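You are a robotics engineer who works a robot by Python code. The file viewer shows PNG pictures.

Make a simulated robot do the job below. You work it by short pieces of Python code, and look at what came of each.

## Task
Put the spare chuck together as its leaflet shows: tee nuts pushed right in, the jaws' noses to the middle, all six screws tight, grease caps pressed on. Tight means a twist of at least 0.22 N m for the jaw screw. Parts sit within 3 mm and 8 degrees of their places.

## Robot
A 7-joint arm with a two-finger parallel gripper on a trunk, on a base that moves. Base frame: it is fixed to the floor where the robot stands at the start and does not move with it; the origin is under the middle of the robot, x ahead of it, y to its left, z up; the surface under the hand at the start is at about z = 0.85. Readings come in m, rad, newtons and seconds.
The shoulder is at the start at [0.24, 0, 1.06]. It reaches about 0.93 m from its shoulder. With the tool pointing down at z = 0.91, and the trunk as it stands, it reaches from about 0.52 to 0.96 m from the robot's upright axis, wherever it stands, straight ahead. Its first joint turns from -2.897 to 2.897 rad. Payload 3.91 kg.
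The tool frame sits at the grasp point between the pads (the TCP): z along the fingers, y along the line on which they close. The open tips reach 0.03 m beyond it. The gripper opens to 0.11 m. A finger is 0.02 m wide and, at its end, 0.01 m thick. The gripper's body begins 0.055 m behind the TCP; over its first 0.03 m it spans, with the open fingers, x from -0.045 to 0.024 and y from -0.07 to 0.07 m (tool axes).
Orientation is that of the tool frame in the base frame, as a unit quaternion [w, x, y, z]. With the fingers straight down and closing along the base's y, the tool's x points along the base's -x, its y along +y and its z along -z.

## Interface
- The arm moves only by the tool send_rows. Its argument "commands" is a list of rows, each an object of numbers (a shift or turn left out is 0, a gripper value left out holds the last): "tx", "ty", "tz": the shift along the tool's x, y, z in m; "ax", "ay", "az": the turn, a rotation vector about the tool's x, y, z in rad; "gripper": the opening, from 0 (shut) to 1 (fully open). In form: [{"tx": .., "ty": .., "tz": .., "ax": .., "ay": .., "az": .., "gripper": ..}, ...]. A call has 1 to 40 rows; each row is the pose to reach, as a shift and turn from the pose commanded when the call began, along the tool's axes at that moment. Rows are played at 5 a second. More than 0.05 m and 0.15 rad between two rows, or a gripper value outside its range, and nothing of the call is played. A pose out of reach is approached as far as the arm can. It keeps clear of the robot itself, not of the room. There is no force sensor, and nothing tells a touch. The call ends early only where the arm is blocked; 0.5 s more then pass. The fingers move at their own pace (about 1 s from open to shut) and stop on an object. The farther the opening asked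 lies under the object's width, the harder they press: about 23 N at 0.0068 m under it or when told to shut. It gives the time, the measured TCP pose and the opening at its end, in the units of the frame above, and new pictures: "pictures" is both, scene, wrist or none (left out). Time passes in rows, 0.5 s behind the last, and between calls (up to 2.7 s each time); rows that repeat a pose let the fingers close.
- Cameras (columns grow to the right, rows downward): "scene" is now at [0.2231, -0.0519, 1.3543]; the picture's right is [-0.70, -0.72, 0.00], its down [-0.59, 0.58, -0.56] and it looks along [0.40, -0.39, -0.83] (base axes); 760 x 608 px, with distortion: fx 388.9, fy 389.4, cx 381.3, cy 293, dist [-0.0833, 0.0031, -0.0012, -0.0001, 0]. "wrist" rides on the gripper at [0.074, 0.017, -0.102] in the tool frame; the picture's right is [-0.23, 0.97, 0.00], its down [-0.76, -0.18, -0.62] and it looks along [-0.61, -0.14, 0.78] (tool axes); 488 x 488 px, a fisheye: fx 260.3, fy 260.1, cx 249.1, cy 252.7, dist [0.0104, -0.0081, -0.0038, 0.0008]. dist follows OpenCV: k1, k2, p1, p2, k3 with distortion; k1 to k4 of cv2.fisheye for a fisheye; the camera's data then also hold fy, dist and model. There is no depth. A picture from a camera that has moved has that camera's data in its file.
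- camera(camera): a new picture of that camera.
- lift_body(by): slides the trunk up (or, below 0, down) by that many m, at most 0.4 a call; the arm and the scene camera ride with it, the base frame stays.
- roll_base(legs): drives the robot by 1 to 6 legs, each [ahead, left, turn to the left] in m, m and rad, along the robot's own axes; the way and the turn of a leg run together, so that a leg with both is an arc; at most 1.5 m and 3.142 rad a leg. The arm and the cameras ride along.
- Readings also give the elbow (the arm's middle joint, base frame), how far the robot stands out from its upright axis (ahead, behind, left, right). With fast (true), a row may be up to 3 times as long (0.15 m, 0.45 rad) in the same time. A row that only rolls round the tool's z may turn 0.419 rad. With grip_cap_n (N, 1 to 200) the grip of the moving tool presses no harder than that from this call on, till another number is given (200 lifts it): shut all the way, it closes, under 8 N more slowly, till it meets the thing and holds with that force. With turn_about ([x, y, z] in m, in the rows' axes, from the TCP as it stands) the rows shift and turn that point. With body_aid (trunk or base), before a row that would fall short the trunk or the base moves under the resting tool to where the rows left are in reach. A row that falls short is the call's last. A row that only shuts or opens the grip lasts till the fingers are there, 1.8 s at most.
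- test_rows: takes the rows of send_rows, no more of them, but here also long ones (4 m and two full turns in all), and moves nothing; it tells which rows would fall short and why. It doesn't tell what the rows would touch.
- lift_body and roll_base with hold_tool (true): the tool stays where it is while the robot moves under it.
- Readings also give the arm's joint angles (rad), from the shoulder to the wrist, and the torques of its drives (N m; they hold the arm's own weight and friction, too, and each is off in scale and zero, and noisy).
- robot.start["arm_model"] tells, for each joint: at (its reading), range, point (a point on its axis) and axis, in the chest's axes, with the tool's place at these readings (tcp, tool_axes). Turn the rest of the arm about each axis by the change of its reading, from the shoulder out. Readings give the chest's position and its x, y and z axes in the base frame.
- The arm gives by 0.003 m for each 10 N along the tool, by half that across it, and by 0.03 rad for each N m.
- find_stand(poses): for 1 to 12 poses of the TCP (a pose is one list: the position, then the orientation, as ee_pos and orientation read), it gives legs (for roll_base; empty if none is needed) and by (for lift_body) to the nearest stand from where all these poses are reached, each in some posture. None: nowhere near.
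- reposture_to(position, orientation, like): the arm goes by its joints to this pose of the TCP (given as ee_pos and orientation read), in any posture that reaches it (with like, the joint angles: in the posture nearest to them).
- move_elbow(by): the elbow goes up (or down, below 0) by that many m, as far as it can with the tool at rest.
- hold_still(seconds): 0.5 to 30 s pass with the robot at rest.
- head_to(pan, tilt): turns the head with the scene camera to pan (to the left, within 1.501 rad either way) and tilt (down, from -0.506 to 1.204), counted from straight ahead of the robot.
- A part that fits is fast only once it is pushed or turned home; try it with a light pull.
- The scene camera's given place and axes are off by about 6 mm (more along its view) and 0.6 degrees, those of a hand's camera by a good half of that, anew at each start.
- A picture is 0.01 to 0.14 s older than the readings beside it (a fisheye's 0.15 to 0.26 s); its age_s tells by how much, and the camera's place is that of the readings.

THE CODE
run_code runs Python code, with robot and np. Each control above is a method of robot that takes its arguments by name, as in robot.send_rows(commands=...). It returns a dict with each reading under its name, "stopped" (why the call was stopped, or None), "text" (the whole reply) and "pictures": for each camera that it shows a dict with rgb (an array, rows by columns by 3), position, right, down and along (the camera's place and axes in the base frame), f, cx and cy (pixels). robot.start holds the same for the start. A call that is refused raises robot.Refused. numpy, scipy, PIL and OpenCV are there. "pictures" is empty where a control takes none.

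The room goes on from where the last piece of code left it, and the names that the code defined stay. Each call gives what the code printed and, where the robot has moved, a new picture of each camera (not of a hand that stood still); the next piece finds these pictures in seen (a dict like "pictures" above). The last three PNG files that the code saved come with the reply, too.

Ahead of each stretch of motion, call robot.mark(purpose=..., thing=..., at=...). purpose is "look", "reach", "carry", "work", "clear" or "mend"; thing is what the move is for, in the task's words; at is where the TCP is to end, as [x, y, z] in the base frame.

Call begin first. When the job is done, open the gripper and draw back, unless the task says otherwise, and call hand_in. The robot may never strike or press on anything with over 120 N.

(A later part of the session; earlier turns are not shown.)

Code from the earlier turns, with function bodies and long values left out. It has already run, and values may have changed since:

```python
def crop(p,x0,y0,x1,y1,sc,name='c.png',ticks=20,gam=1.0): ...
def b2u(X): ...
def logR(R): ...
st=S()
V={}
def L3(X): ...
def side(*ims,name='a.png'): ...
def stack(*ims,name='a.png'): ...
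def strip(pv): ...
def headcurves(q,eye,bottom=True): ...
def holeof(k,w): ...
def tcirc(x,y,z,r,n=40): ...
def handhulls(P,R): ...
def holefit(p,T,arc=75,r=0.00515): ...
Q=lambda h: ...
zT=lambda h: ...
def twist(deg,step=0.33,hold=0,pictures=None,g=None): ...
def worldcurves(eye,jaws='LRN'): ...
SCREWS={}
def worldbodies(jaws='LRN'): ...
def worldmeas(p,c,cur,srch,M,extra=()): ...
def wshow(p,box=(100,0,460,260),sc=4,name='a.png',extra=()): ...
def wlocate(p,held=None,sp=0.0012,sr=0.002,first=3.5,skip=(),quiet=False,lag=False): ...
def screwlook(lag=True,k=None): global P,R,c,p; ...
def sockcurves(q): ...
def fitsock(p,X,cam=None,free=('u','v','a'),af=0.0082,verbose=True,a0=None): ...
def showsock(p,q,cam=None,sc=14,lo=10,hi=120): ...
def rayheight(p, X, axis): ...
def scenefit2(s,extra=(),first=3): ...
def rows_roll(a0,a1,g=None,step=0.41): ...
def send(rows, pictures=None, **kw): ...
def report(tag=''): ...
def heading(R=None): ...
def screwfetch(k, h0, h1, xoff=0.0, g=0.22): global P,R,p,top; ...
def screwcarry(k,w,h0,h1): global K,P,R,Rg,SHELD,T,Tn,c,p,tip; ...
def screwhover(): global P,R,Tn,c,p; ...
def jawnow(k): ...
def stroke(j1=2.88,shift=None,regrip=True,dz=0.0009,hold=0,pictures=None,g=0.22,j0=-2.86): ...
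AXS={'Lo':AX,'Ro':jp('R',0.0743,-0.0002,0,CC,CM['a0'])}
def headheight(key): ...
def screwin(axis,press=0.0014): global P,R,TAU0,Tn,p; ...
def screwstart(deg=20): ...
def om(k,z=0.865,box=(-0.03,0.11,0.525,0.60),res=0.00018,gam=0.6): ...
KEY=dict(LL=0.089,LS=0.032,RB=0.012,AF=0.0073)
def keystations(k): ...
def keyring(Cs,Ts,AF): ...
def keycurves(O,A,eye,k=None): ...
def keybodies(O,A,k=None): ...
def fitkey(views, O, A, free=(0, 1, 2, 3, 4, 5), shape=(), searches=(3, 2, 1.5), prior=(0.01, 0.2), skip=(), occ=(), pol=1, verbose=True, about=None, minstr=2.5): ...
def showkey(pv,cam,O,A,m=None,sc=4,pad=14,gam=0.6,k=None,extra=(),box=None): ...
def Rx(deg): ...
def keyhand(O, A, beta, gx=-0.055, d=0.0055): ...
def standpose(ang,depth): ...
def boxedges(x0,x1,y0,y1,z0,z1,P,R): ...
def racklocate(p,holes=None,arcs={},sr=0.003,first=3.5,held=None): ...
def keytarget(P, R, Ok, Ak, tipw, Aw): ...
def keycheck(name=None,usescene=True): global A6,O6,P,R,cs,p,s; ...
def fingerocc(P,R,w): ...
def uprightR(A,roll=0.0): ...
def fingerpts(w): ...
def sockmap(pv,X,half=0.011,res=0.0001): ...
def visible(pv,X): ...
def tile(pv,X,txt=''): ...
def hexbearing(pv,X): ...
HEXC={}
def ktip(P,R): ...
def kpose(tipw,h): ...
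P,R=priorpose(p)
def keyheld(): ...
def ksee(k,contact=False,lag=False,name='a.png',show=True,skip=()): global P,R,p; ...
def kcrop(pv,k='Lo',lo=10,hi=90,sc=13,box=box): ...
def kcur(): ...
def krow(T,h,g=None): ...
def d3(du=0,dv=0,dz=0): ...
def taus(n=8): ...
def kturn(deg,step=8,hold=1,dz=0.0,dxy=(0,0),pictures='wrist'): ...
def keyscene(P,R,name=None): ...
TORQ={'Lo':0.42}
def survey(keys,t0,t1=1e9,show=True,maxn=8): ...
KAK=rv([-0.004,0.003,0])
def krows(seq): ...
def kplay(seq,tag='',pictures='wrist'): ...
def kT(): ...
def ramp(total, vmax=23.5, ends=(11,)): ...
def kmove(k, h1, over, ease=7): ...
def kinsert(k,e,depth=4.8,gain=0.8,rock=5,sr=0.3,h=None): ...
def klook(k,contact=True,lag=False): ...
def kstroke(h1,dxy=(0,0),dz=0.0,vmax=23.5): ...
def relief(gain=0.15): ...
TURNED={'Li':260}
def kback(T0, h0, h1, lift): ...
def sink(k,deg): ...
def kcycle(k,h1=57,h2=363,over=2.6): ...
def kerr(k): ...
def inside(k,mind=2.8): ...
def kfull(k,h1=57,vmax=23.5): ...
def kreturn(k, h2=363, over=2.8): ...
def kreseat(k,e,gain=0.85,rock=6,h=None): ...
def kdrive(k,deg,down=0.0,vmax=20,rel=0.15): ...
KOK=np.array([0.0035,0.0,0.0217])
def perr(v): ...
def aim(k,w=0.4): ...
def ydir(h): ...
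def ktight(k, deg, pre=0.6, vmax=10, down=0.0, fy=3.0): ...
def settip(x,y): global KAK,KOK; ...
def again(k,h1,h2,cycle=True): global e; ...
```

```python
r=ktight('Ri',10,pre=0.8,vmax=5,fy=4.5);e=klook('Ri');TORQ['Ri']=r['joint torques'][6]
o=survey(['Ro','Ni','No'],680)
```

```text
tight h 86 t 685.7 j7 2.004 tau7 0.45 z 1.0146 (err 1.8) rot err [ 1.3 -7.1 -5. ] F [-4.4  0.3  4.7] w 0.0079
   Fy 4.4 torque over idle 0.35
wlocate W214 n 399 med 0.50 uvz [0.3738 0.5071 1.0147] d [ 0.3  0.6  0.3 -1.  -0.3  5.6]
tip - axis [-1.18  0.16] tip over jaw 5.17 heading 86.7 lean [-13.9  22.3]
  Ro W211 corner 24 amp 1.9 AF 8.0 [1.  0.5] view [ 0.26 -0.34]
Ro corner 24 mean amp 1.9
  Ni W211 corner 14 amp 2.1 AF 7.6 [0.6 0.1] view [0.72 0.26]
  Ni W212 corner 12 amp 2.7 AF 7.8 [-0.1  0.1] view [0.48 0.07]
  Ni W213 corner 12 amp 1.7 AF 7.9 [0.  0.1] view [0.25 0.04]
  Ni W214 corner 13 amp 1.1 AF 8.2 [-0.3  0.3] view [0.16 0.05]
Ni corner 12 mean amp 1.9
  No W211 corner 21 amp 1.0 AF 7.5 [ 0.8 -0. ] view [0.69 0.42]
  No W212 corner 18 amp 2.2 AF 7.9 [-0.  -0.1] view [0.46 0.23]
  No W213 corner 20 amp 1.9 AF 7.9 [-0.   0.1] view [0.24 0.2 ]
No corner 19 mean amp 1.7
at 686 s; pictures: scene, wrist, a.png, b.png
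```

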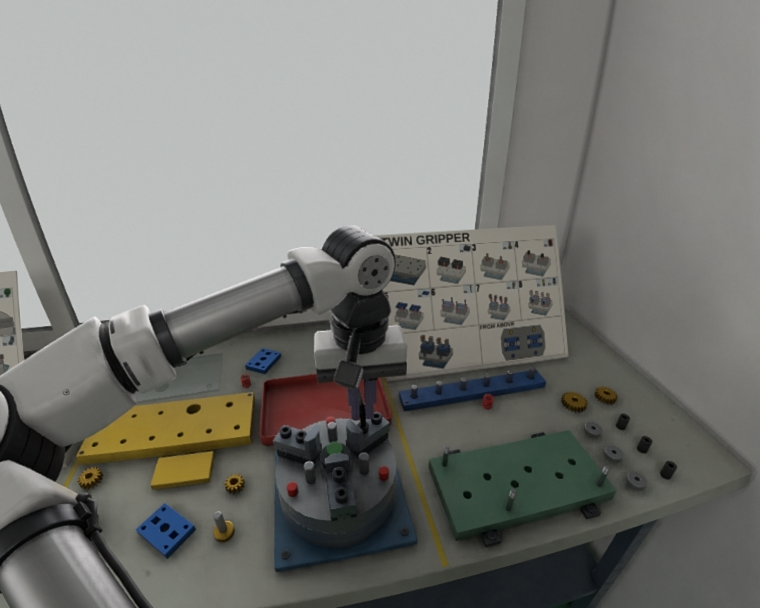

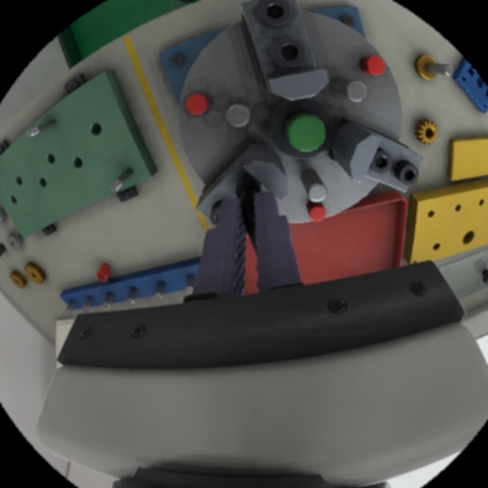

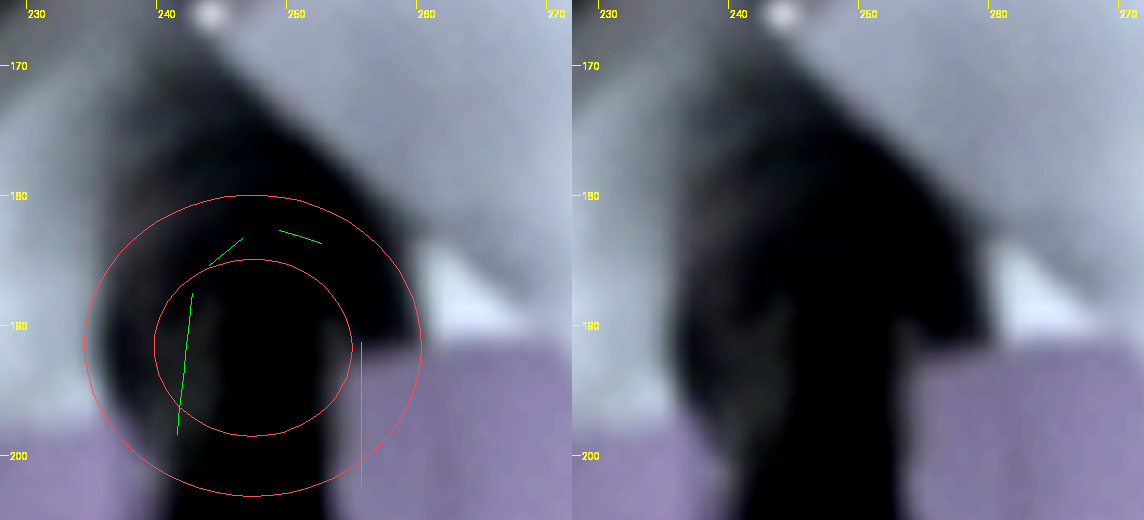

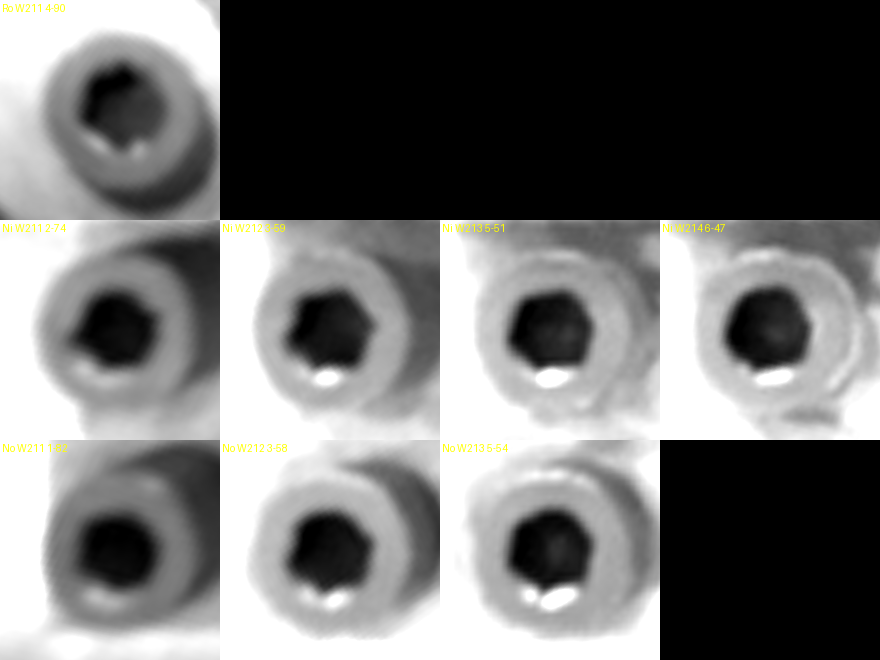

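```python
HEXC.update(Ro=21,Ni=11,No=16);AXS['Ro']=AXS['Ro']+d3(0.5,0.1);sink('Ro',0)
def kexit(k,h1,over=3.3,ease=10):
    # unwind the tightening, then go to screw k
    seq=kmove(k,h1,over,ease=ease);d=d3(*(st.pre*ydir(st.h)));st.pre=0.0;n=sum(1 for T,h in seq[:4] if np.linalg.norm((T-seq[0][0])[:2])<1e-6)
    seq=[(T+d,h) if i<n else (T,h) for i,(T,h) in enumerate(seq)];seq=[(seq[0][0]-0.5*d,st.h+ease/2)]+seq
    return seq+[seq[-1]]
seq=kexit('Ro',321,over=3.8)
for T,h in seq[:10]: print(np.round(b2u(T),4),round(h))
print(len(seq),robot.test_rows(commands=krows(seq))['text'][:300])
robot.mark(purpose='carry',thing='hex key to the outer right jaw screw',at=L3(kpose(*seq[-1])[0]))
r=kplay(seq,'hover');e=klook('Ro',contact=False);print('   err',np.round(b2u(ktip(P,R)-kT())*1e3,2));keyscene(P,R,'b.png')
```

```text
[0.3749 0.5048 0.9606] 91
[0.3745 0.5048 0.9606] 96
[0.3745 0.5048 0.9646] 96
[0.3745 0.5048 0.9692] 96
[0.3854 0.5111 0.9692] 104
[0.3955 0.5175 0.9692] 113
[0.3955 0.5175 0.9692] 124
[0.3955 0.5175 0.9692] 147
[0.3955 0.5175 0.9692] 170
[0.3955 0.5175 0.9692] 194
19 every row is in reach
hover h 321 t 689.6 j7 -2.066 tau7 0.13 z 1.0218 (err 0.4) rot err [-2.3  3.8  8. ] F [ 0.4  0.2 -0.5] w 0.0074
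wlocate W215 n 449 med 0.39 uvz [0.3978 0.5152 1.0222] d [ 0.2 -0.3  0.3  0.2 -0.4 -1.2]
tip - axis [0.29 0.21] tip over jaw 12.75 heading 320.7 lean [19.5  7.3]
   err [0.29 0.21 0.81]
scene fit n 422 med 0.30 [ 0.5  0.7 -2.8 -4.2 -1.5 -0.6]
  key turn in hand (deg) [ 0.04  2.65 -1.87]
at 690 s; pictures: scene, wrist, a.png, b.png
```

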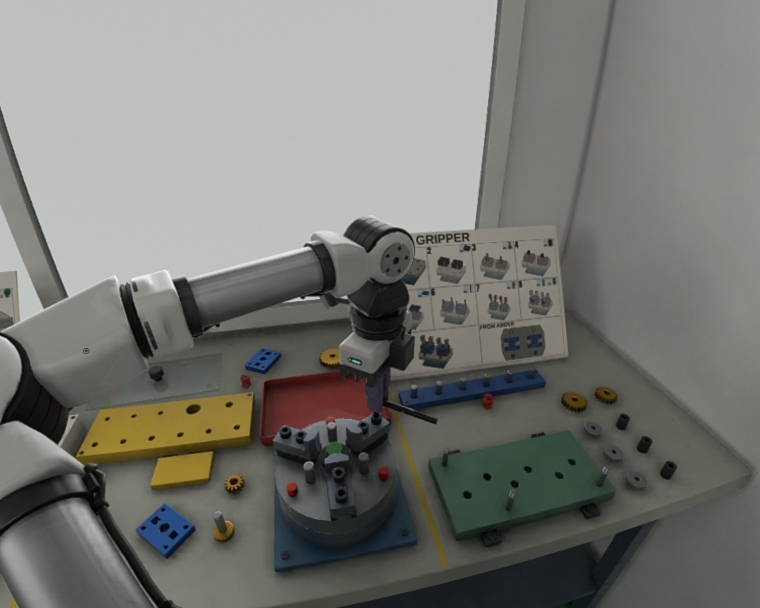

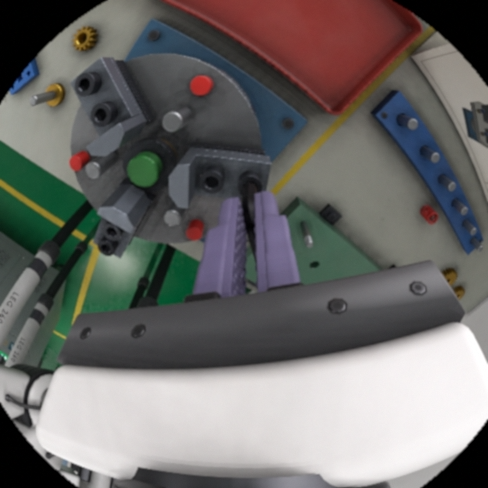

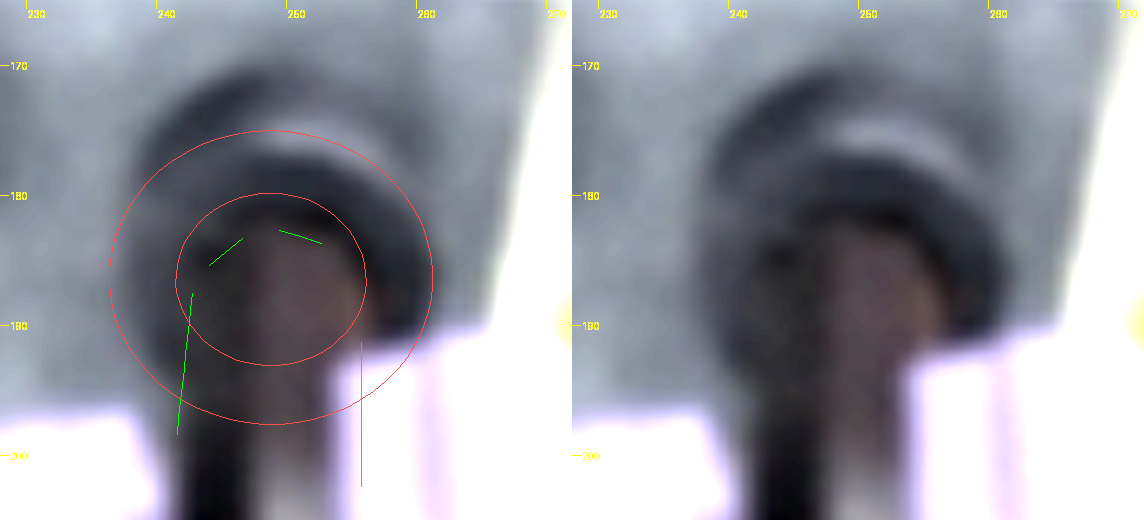

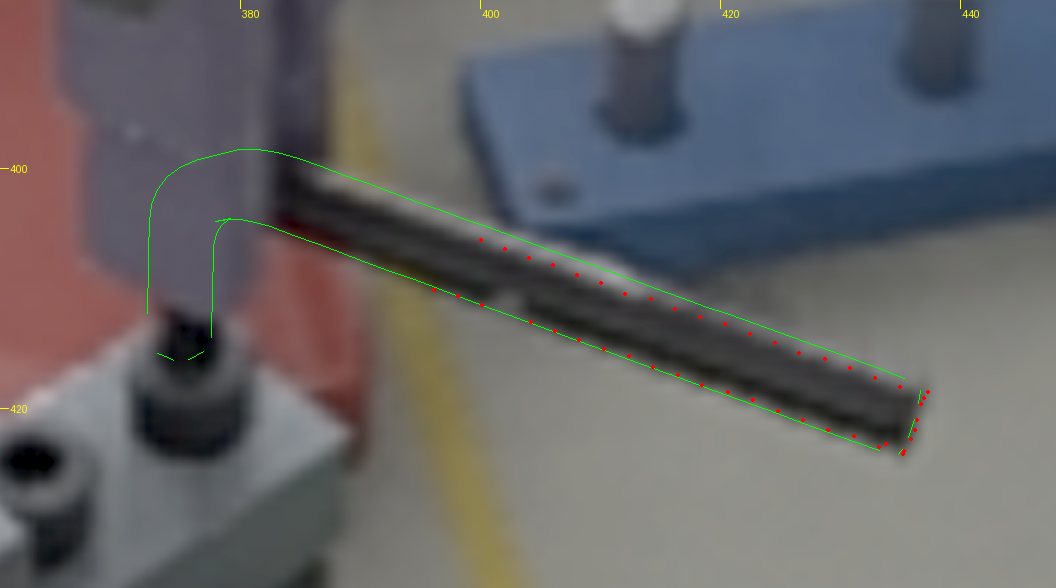

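```python
def keyscene2(pv,sv,name=None):
    P,R=pv['pose'];cs=sv['fit']
    O_,A_,_,ms=fitkey([(sv,cs,None)],P+R@KOK,R@KAK,free=(0,2,4),searches=(3,2,1.5),prior=(0.003,0.001,0.003,0.01,0.05,0.1),about=(0,0,0.0),occ=fingerocc(P,R,st.w)+handhulls(P,R)[:1],skip=('tipS','short','bend'),pol=1,verbose=False)
    print('  origin in tool',np.round(R.T@(O_-P)*1e3,2),'pitch %.2f'%np.degrees(logR(R.T@A_))[1],'tip',np.round(R.T@(O_+KEY['LS']*A_[:,2]-P)*1e3,2))
    return showkey(sv,cs,O_,A_,ms[0],sc=10,pad=10)
ims=[keyscene2(V['W%d'%i],V['S_k%d'%i]) for i in(180,185,196,200,215)]
stack(*ims[2:],name='b.png')
side(*[crop(V['W%d'%i],225,170,280,275,6,None,10,0.55) for i in(180,196,200,209,215)],name='c.png')
```

```text
origin in tool [ 3.45 -0.01 21.06] pitch -1.60 tip [ 2.6   0.49 51.55]
  origin in tool [ 3.24 -0.01 21.17] pitch -1.13 tip [ 2.64  0.49 51.66]
  origin in tool [ 3.07 -0.03 20.06] pitch 0.47 tip [ 3.32  0.47 50.56]
  origin in tool [ 3.69  0.   21.76] pitch -1.38 tip [ 2.95  0.5  52.24]
  origin in tool [ 2.21  0.01 22.21] pitch -0.75 tip [ 1.81  0.51 52.7 ]
at 690 s; pictures: b.png, c.png
```

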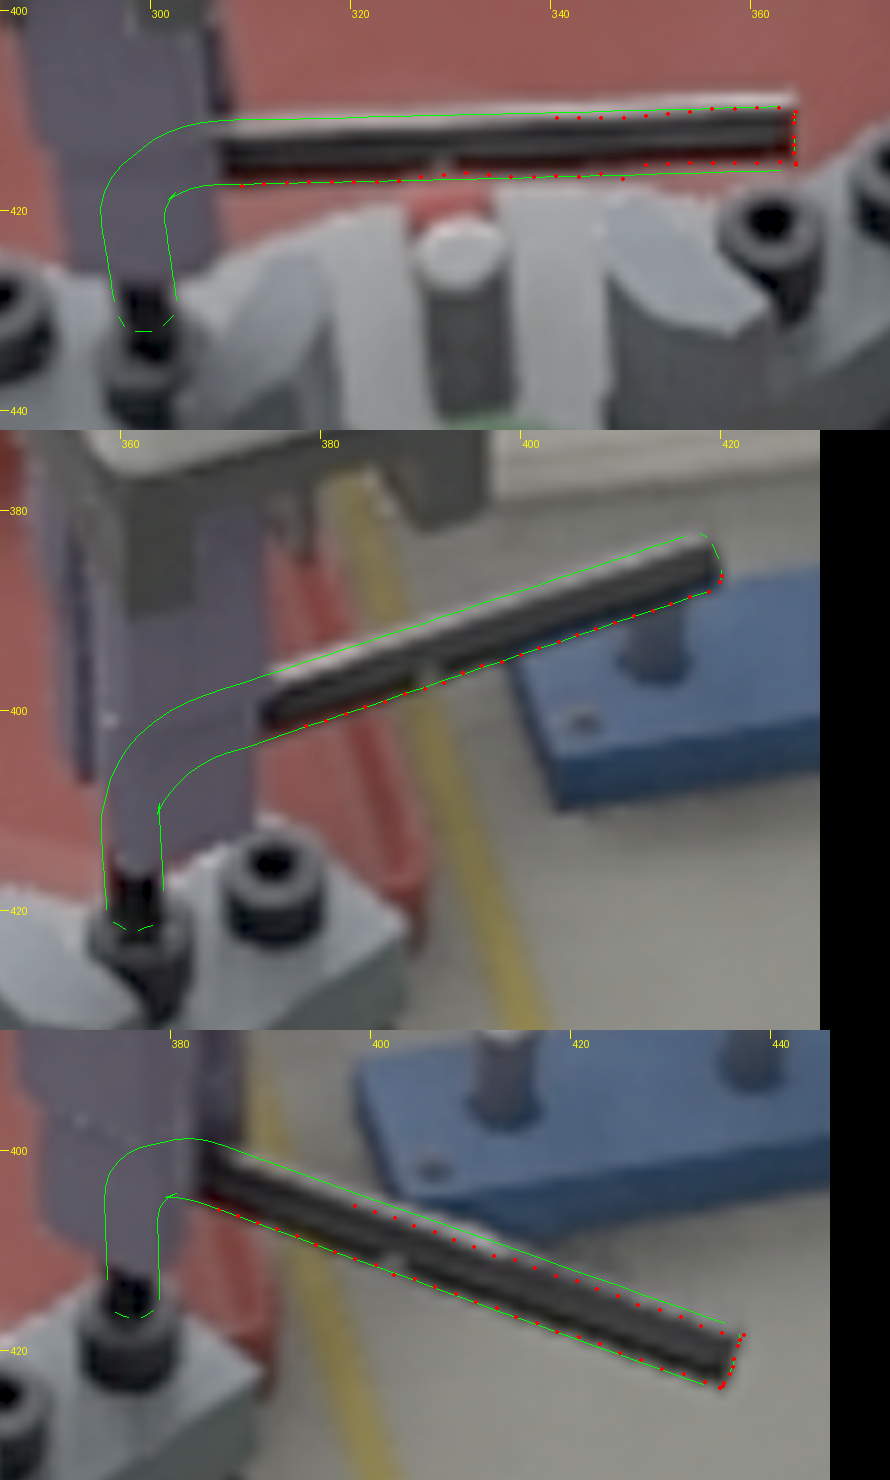

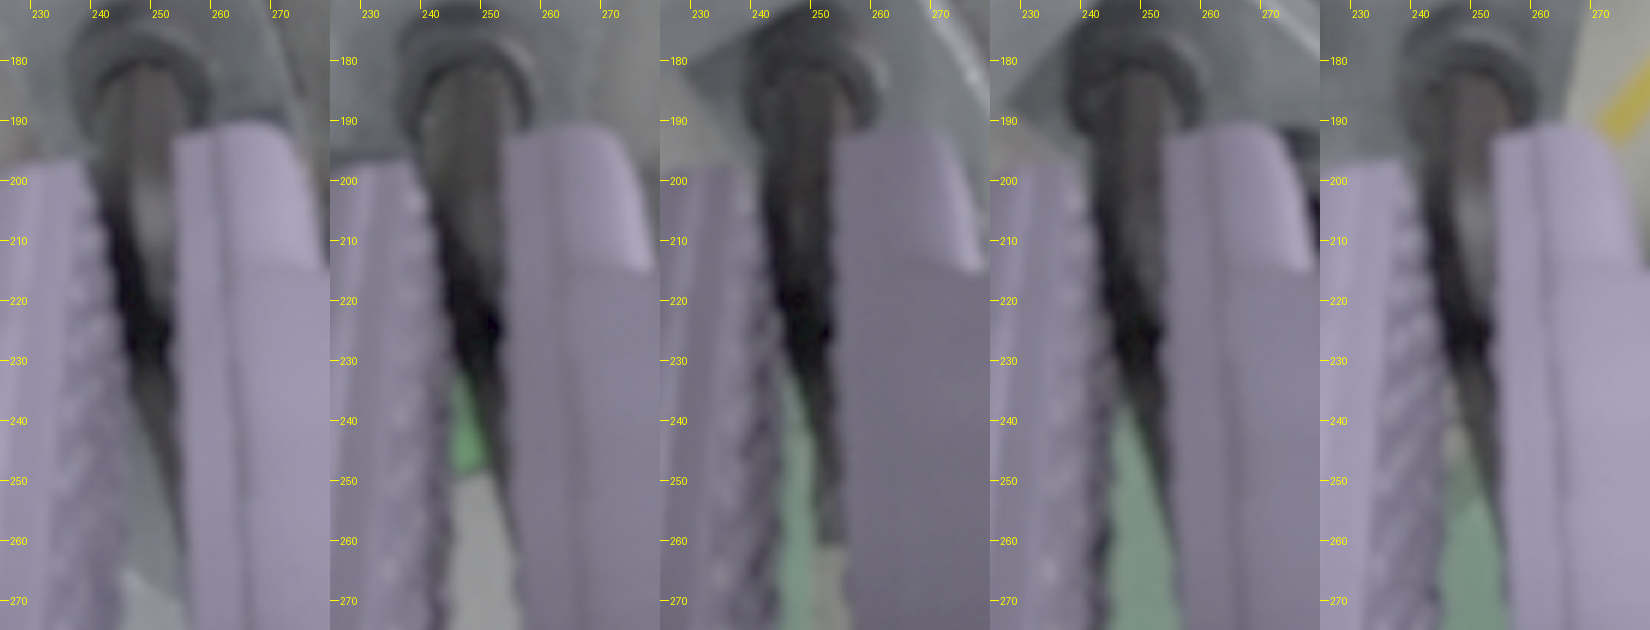

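```python
settip(2.75,0.6);AXS['Ro']=AXS['Ro']+d3(0.15,0.2);sink('Ro',0);EMEAN=np.array([-0.1,0.15])*1e-3
robot.mark(purpose='work',thing='outer right jaw screw: tighten with the hex key',at=L3(st.p-[0,0,0.008]))
again('Ro',0,0,cycle=False)
```

```text
tip [ 2.75  0.6  52.19]
aim shift [-0.18  0.1 ]
insert h 321 t 691.5 j7 -2.093 tau7 0.11 z 1.0217 (err 8.2) rot err [-2.3  3.8  6. ] F [ 0.5  0.2 12.3] w 0.0074
wlocate W216 n 442 med 0.43 uvz [0.3972 0.5151 1.0205] d [ 1.3  0.4 -0.7  0.3 -0.8  0.6]
tip - axis [-0.19 -0.17] tip over jaw 11.09 heading 320.8 lean [28.1  5.7]
   err [-0.11  0.01  7.1 ]
depth -1.1 NOT IN
at 692 s; pictures: scene, wrist, a.png
```

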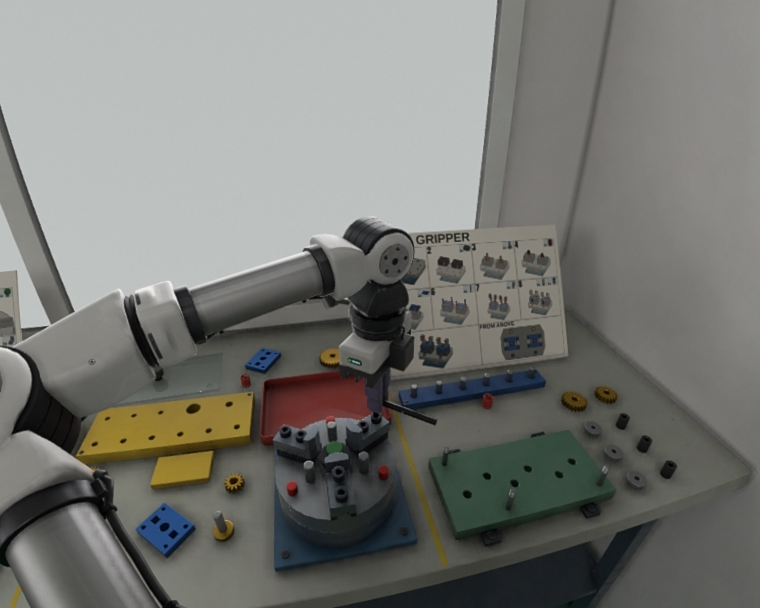

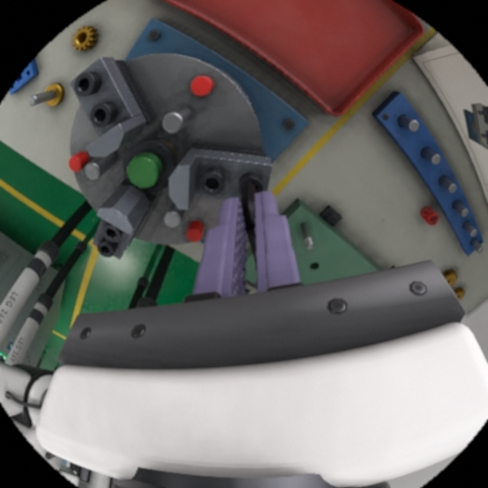

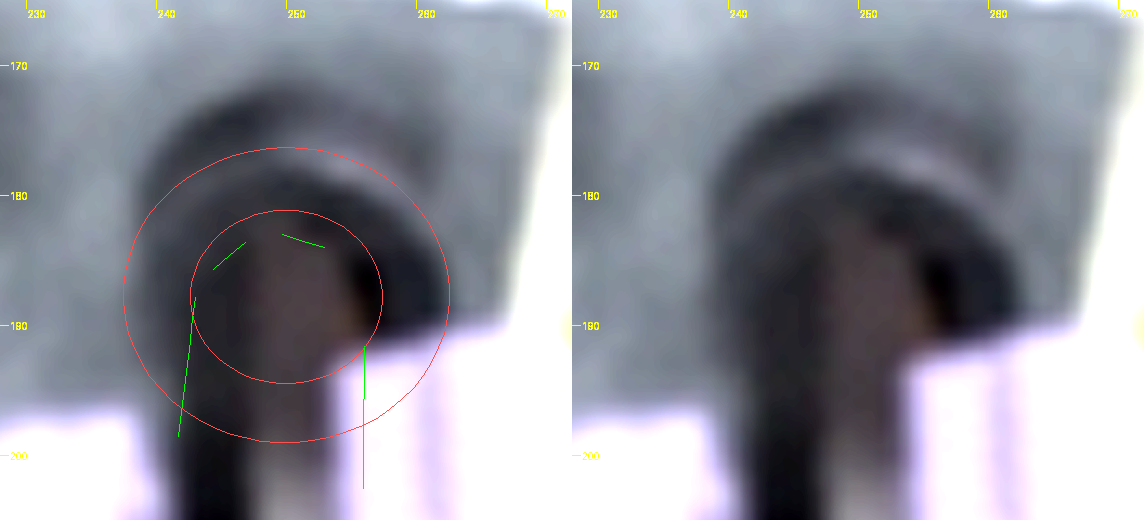

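```python
robot.mark(purpose='mend',thing='hex key into the outer right jaw screw',at=L3(st.p))
r=kreseat('Ro',-0.0009*ydir(st.h),gain=1.0);e=klook('Ro');print('   err',np.round(b2u(ktip(P,R)-kT())*1e3,2))
```

```text
reseat h 321 t 692.8 j7 -2.098 tau7 0.04 z 1.0201 (err 3.5) rot err [-8.  -0.6 -0. ] F [0.  0.3 4.1] w 0.0074
wlocate W217 n 429 med 0.48 uvz [0.3969 0.5161 1.0207] d [ 0.5  0.   0.1  1.3 -0.7 -5.5]
tip - axis [-0.2   0.96] tip over jaw 11.25 heading 320.7 lean [33.2  8. ]
   err [-0.7   0.43  4.07]
at 693 s; pictures: scene, wrist, a.png
```

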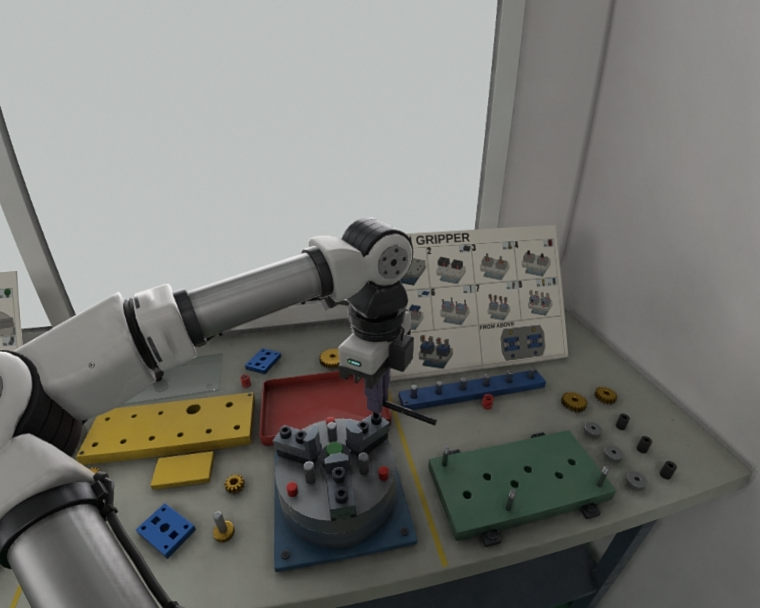

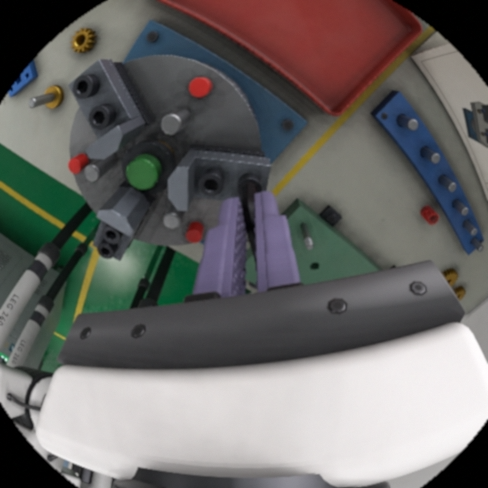

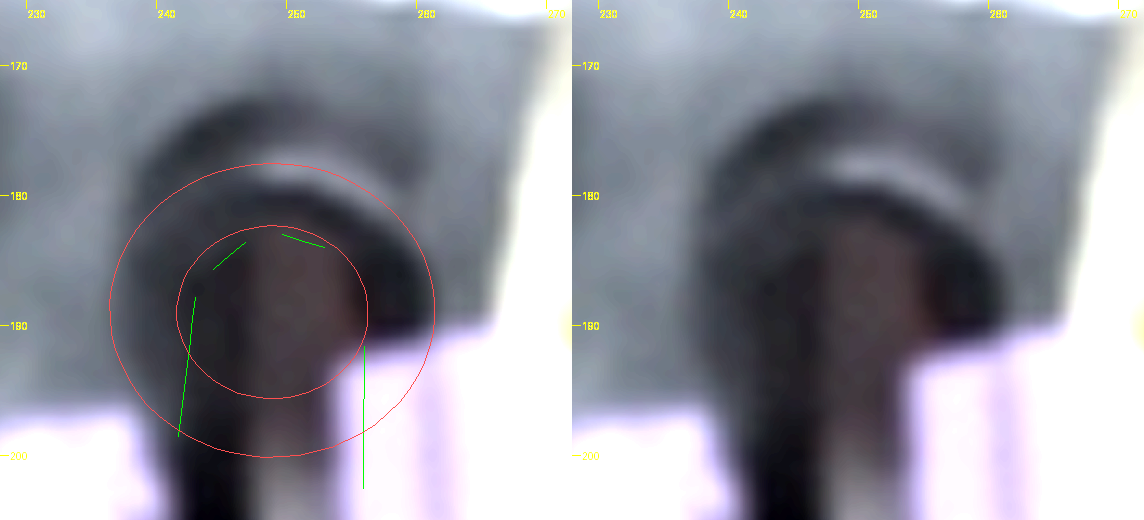

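```python
def ksearch(k,d=(0,0),rad=0.5,rock=10,dz=0.3):
    B=kT()+d3(*d,dz);h=st.h;seq=[]
    for i,a in enumerate(np.radians(np.arange(0,360,60))):
        seq.append((B+d3(rad*np.cos(a+np.radians(h+90)),rad*np.sin(a+np.radians(h+90))),h+rock*[0.6,1,0.3,-0.5,-1,-0.4][i]))
    seq+=[(B+d3(0,0,-0.6),h)]*3;return kplay(seq,'search')
r=ksearch('Ro',d=0.3*ydir(st.h));e=klook('Ro');print('   err',np.round(b2u(ktip(P,R)-kT())*1e3,2))
```

```text
search h 321 t 694.7 j7 -2.091 tau7 0.05 z 1.0205 (err 4.2) rot err [-6.3  3.5  6. ] F [1.8 0.6 5.6] w 0.0074
wlocate W218 n 447 med 0.40 uvz [0.398  0.5153 1.02  ] d [ 0.5  0.  -0.2 -0.1 -0.3 -1.1]
tip - axis [0.78 0.18] tip over jaw 10.55 heading 320.6 lean [31.1  8.5]
   err [ 0.1  -0.58  3.67]
at 695 s; pictures: scene, wrist, a.png
```

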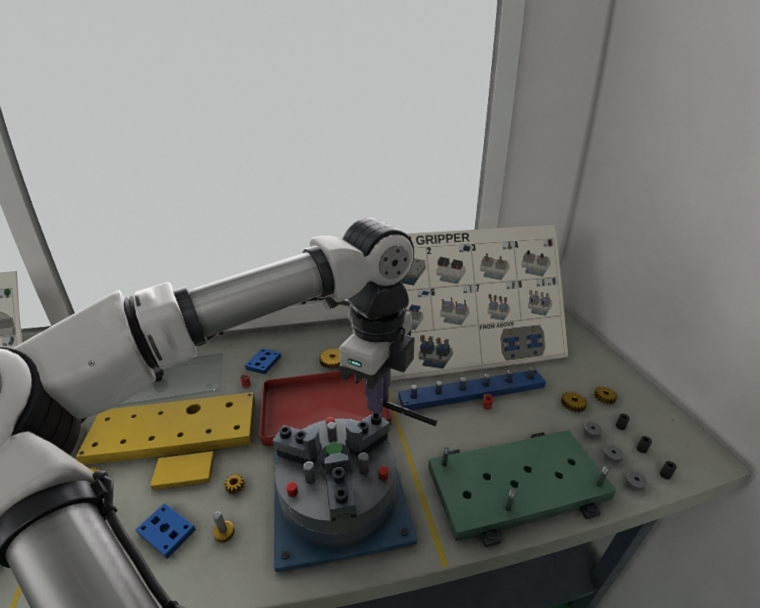

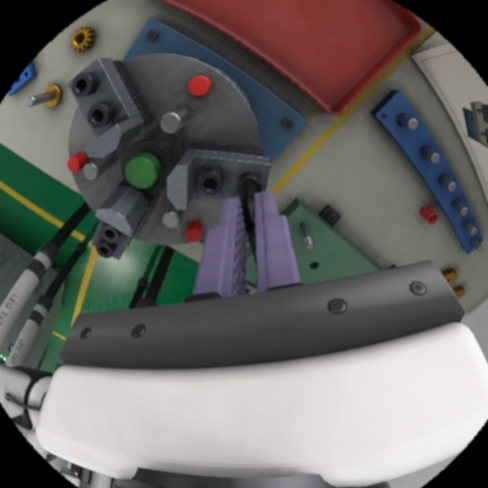

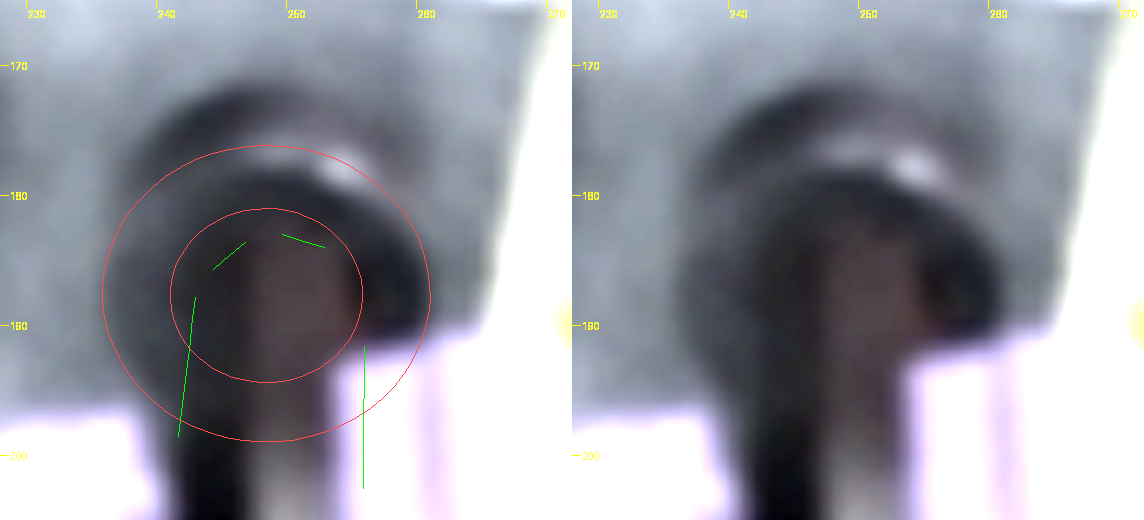

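```python
B=kT()+d3(0.1,0,0.4);seq=[(B,st.h-a) for a in np.arange(10,81,10)];r=kplay(seq+[seq[-1]]*2,'press-turn');e=klook('Ro');print('   err',np.round(b2u(ktip(P,R)-kT())*1e3,2))
```

```text
press-turn h 241 t 696.8 j7 -0.717 tau7 0.14 z 1.0186 (err 1.9) rot err [-2.3 -3.3  0.9] F [-2.5 -3.4 -0.4] w 0.0074
wlocate W219 n 160 med 0.42 uvz [0.3948 0.514  1.0178] d [-0.1 -0.4  0.3  0.1 -0.6  2.7]
tip - axis [ 0.98 -1.74] tip over jaw 8.34 heading 241.2 lean [  7.  -31.8]
   err [ 0.2  -2.5   1.07]
at 697 s; pictures: scene, wrist, a.png
```

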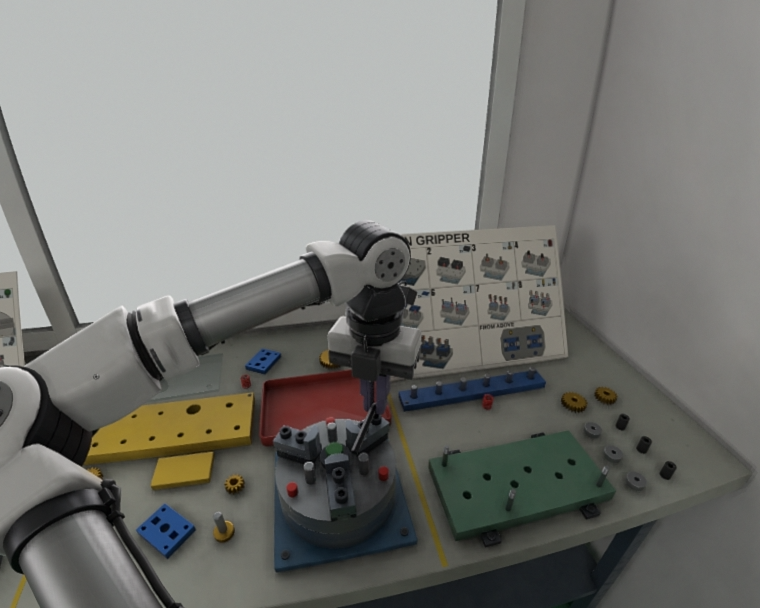

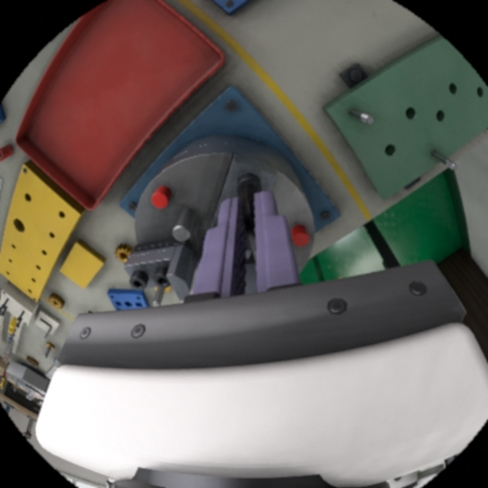

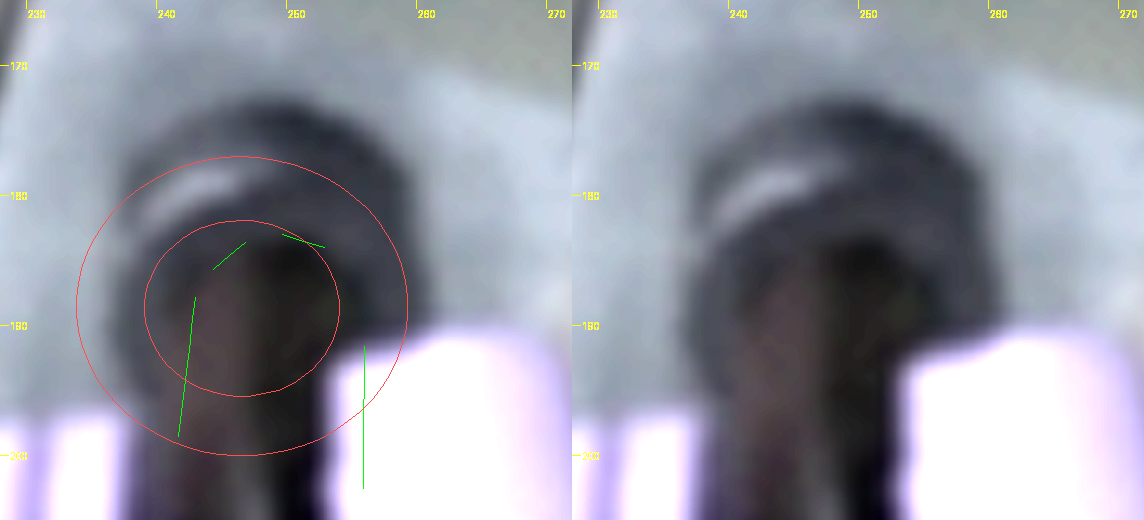

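```python
robot.mark(purpose='work',thing='outer right jaw screw: tighten with the hex key',at=L3(st.p-[0,0,0.003]))
B=kT()+d3(*relief(0.15));h=st.h
seq=[(B+d3(0,0,-0.8),h+3),(B+d3(0,0,-2.0),h+3),(B+d3(0,0,-3.2),h)]+[(B+d3(0,0,-3.2),h-a) for a in ramp(50,12,ends=(8,))]
r=kplay(seq+[seq[-1]]*2,'drive');TURNED['Ro']=50;e=klook('Ro',lag=True)
```

```text
drive h 191 t 698.9 j7 0.152 tau7 0.19 z 1.0146 (err 1.1) rot err [ 2.7 -0.8 -2.8] F [-0.9 -1.8  3.1] w 0.0074
  lag roll 0.5 deg
wlocate W220 n 149 med 0.31 uvz [0.3932 0.5175 1.015 ] d [ 0.4  0.   0.9  0.1  0.6 14.4]
tip - axis [ 0.32 -0.02] tip over jaw 5.56 heading 192.5 lean [-18.3 -21.5]
at 699 s; pictures: scene, wrist, a.png
```

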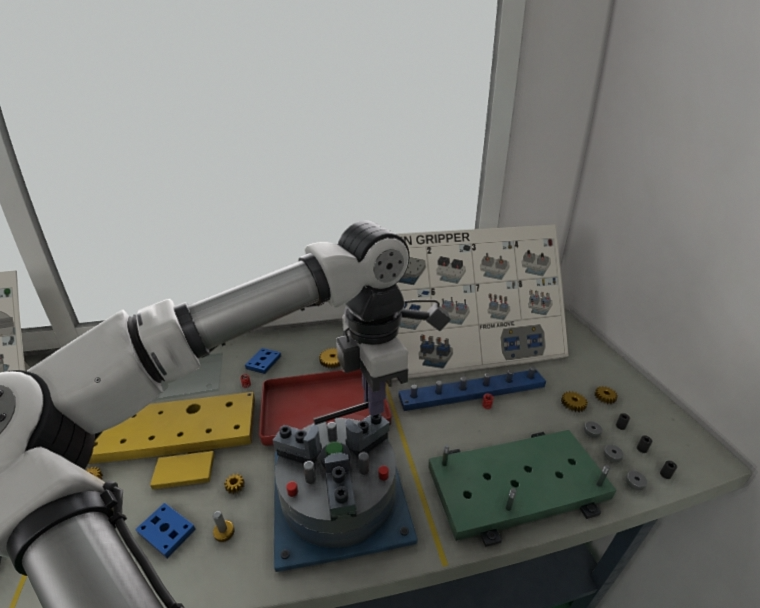

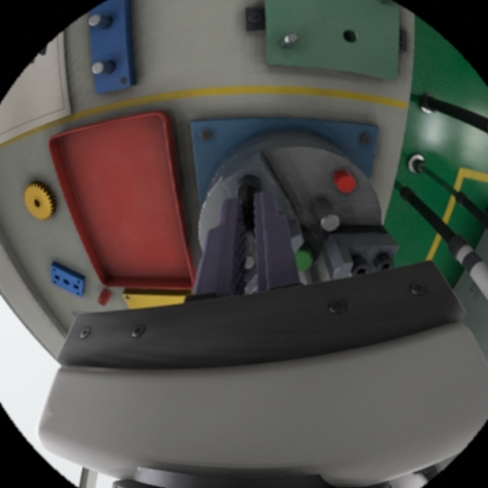

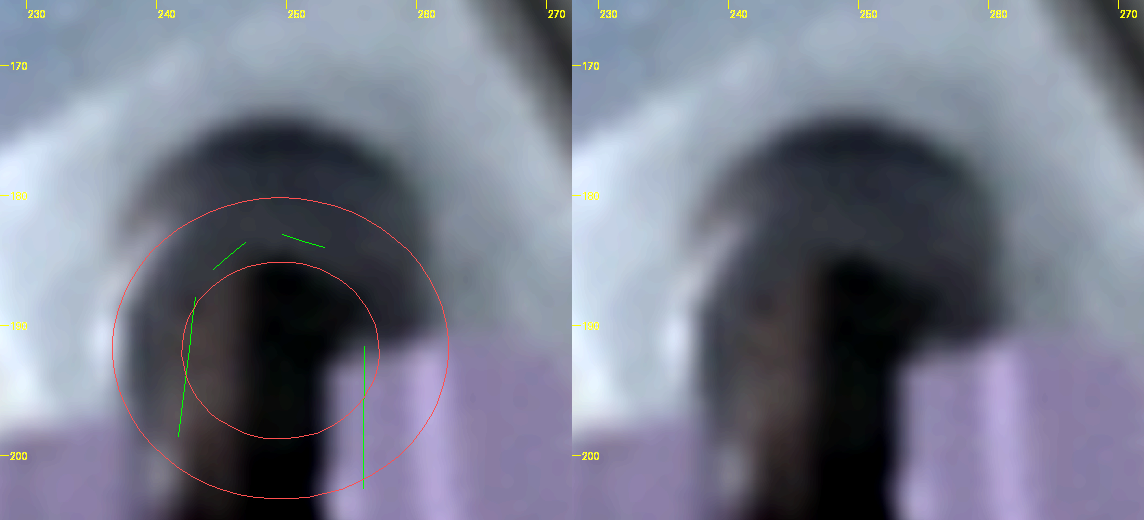

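```python
st.pre=0.3
r=ktight('Ro',65,pre=0.6,vmax=12,fy=2.5);e=klook('Ro',lag=True)
```

```text
tight h 126 t 700.8 j7 1.281 tau7 0.40 z 1.0145 (err 1.0) rot err [-0.2 -4.  -7.7] F [-1.8 -1.1  2. ] w 0.0075
   Fy 2.1 torque over idle 0.31
  lag roll 1.0 deg
wlocate W221 n 423 med 0.38 uvz [0.3943 0.5198 1.015 ] d [ 0.5  0.3  0.4 -1.   0.5  2.4]
tip - axis [-0.18 -0.3 ] tip over jaw 5.49 heading 127.6 lean [-29.    7.8]
at 701 s; pictures: scene, wrist, a.png
```

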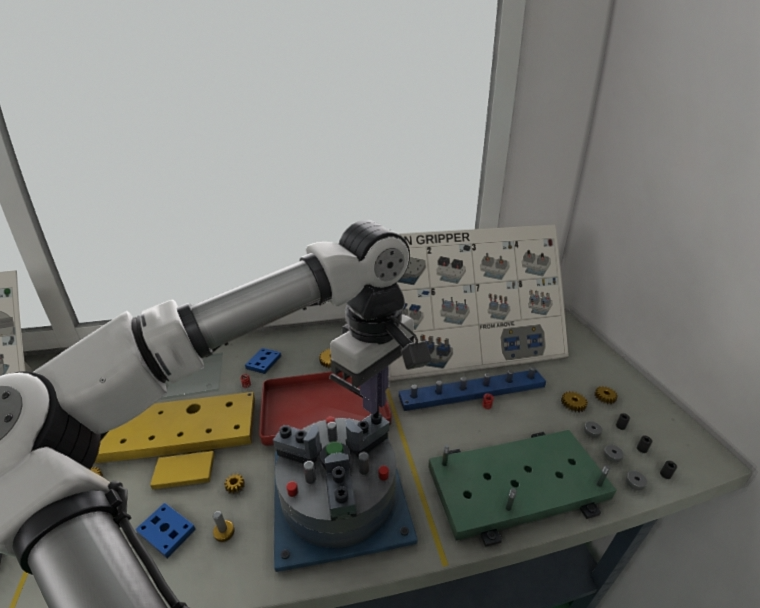

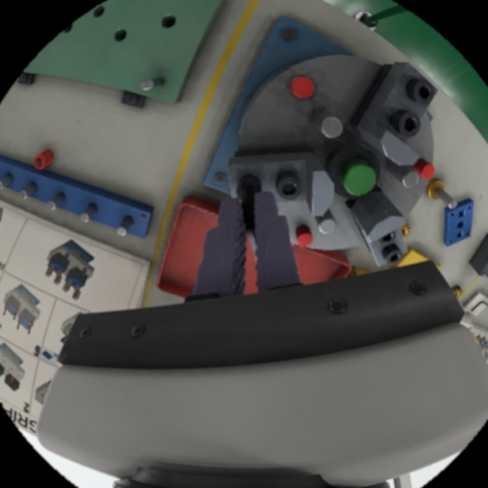

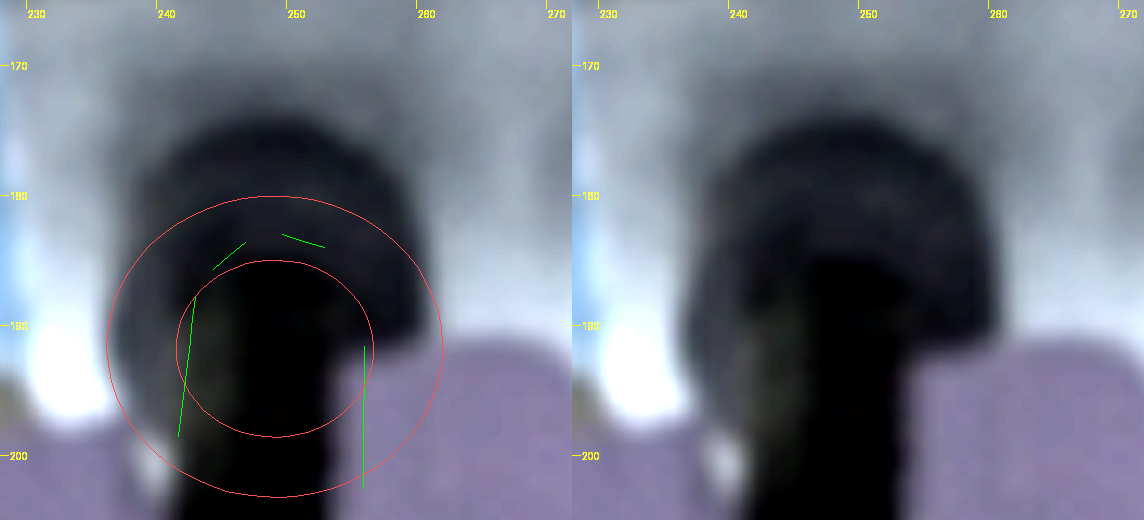

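```python
r=ktight('Ro',22,pre=0.8,vmax=8,fy=4.0);e=klook('Ro');TORQ['Ro']=r['joint torques'][6]
```

```text
tight h 104 t 701.9 j7 1.663 tau7 0.43 z 1.0152 (err 1.7) rot err [  0.   -8.2 -11.2] F [-4.6 -0.1  0.9] w 0.008
   Fy 4.5 torque over idle 0.33
wlocate W222 n 411 med 0.48 uvz [0.3955 0.5188 1.0147] d [-0.6  0.4 -0.2 -1.3  1.7  8.1]
tip - axis [ 0.   -1.24] tip over jaw 5.22 heading 105.2 lean [-24.1  23.8]
at 702 s; pictures: scene, wrist, a.png
```

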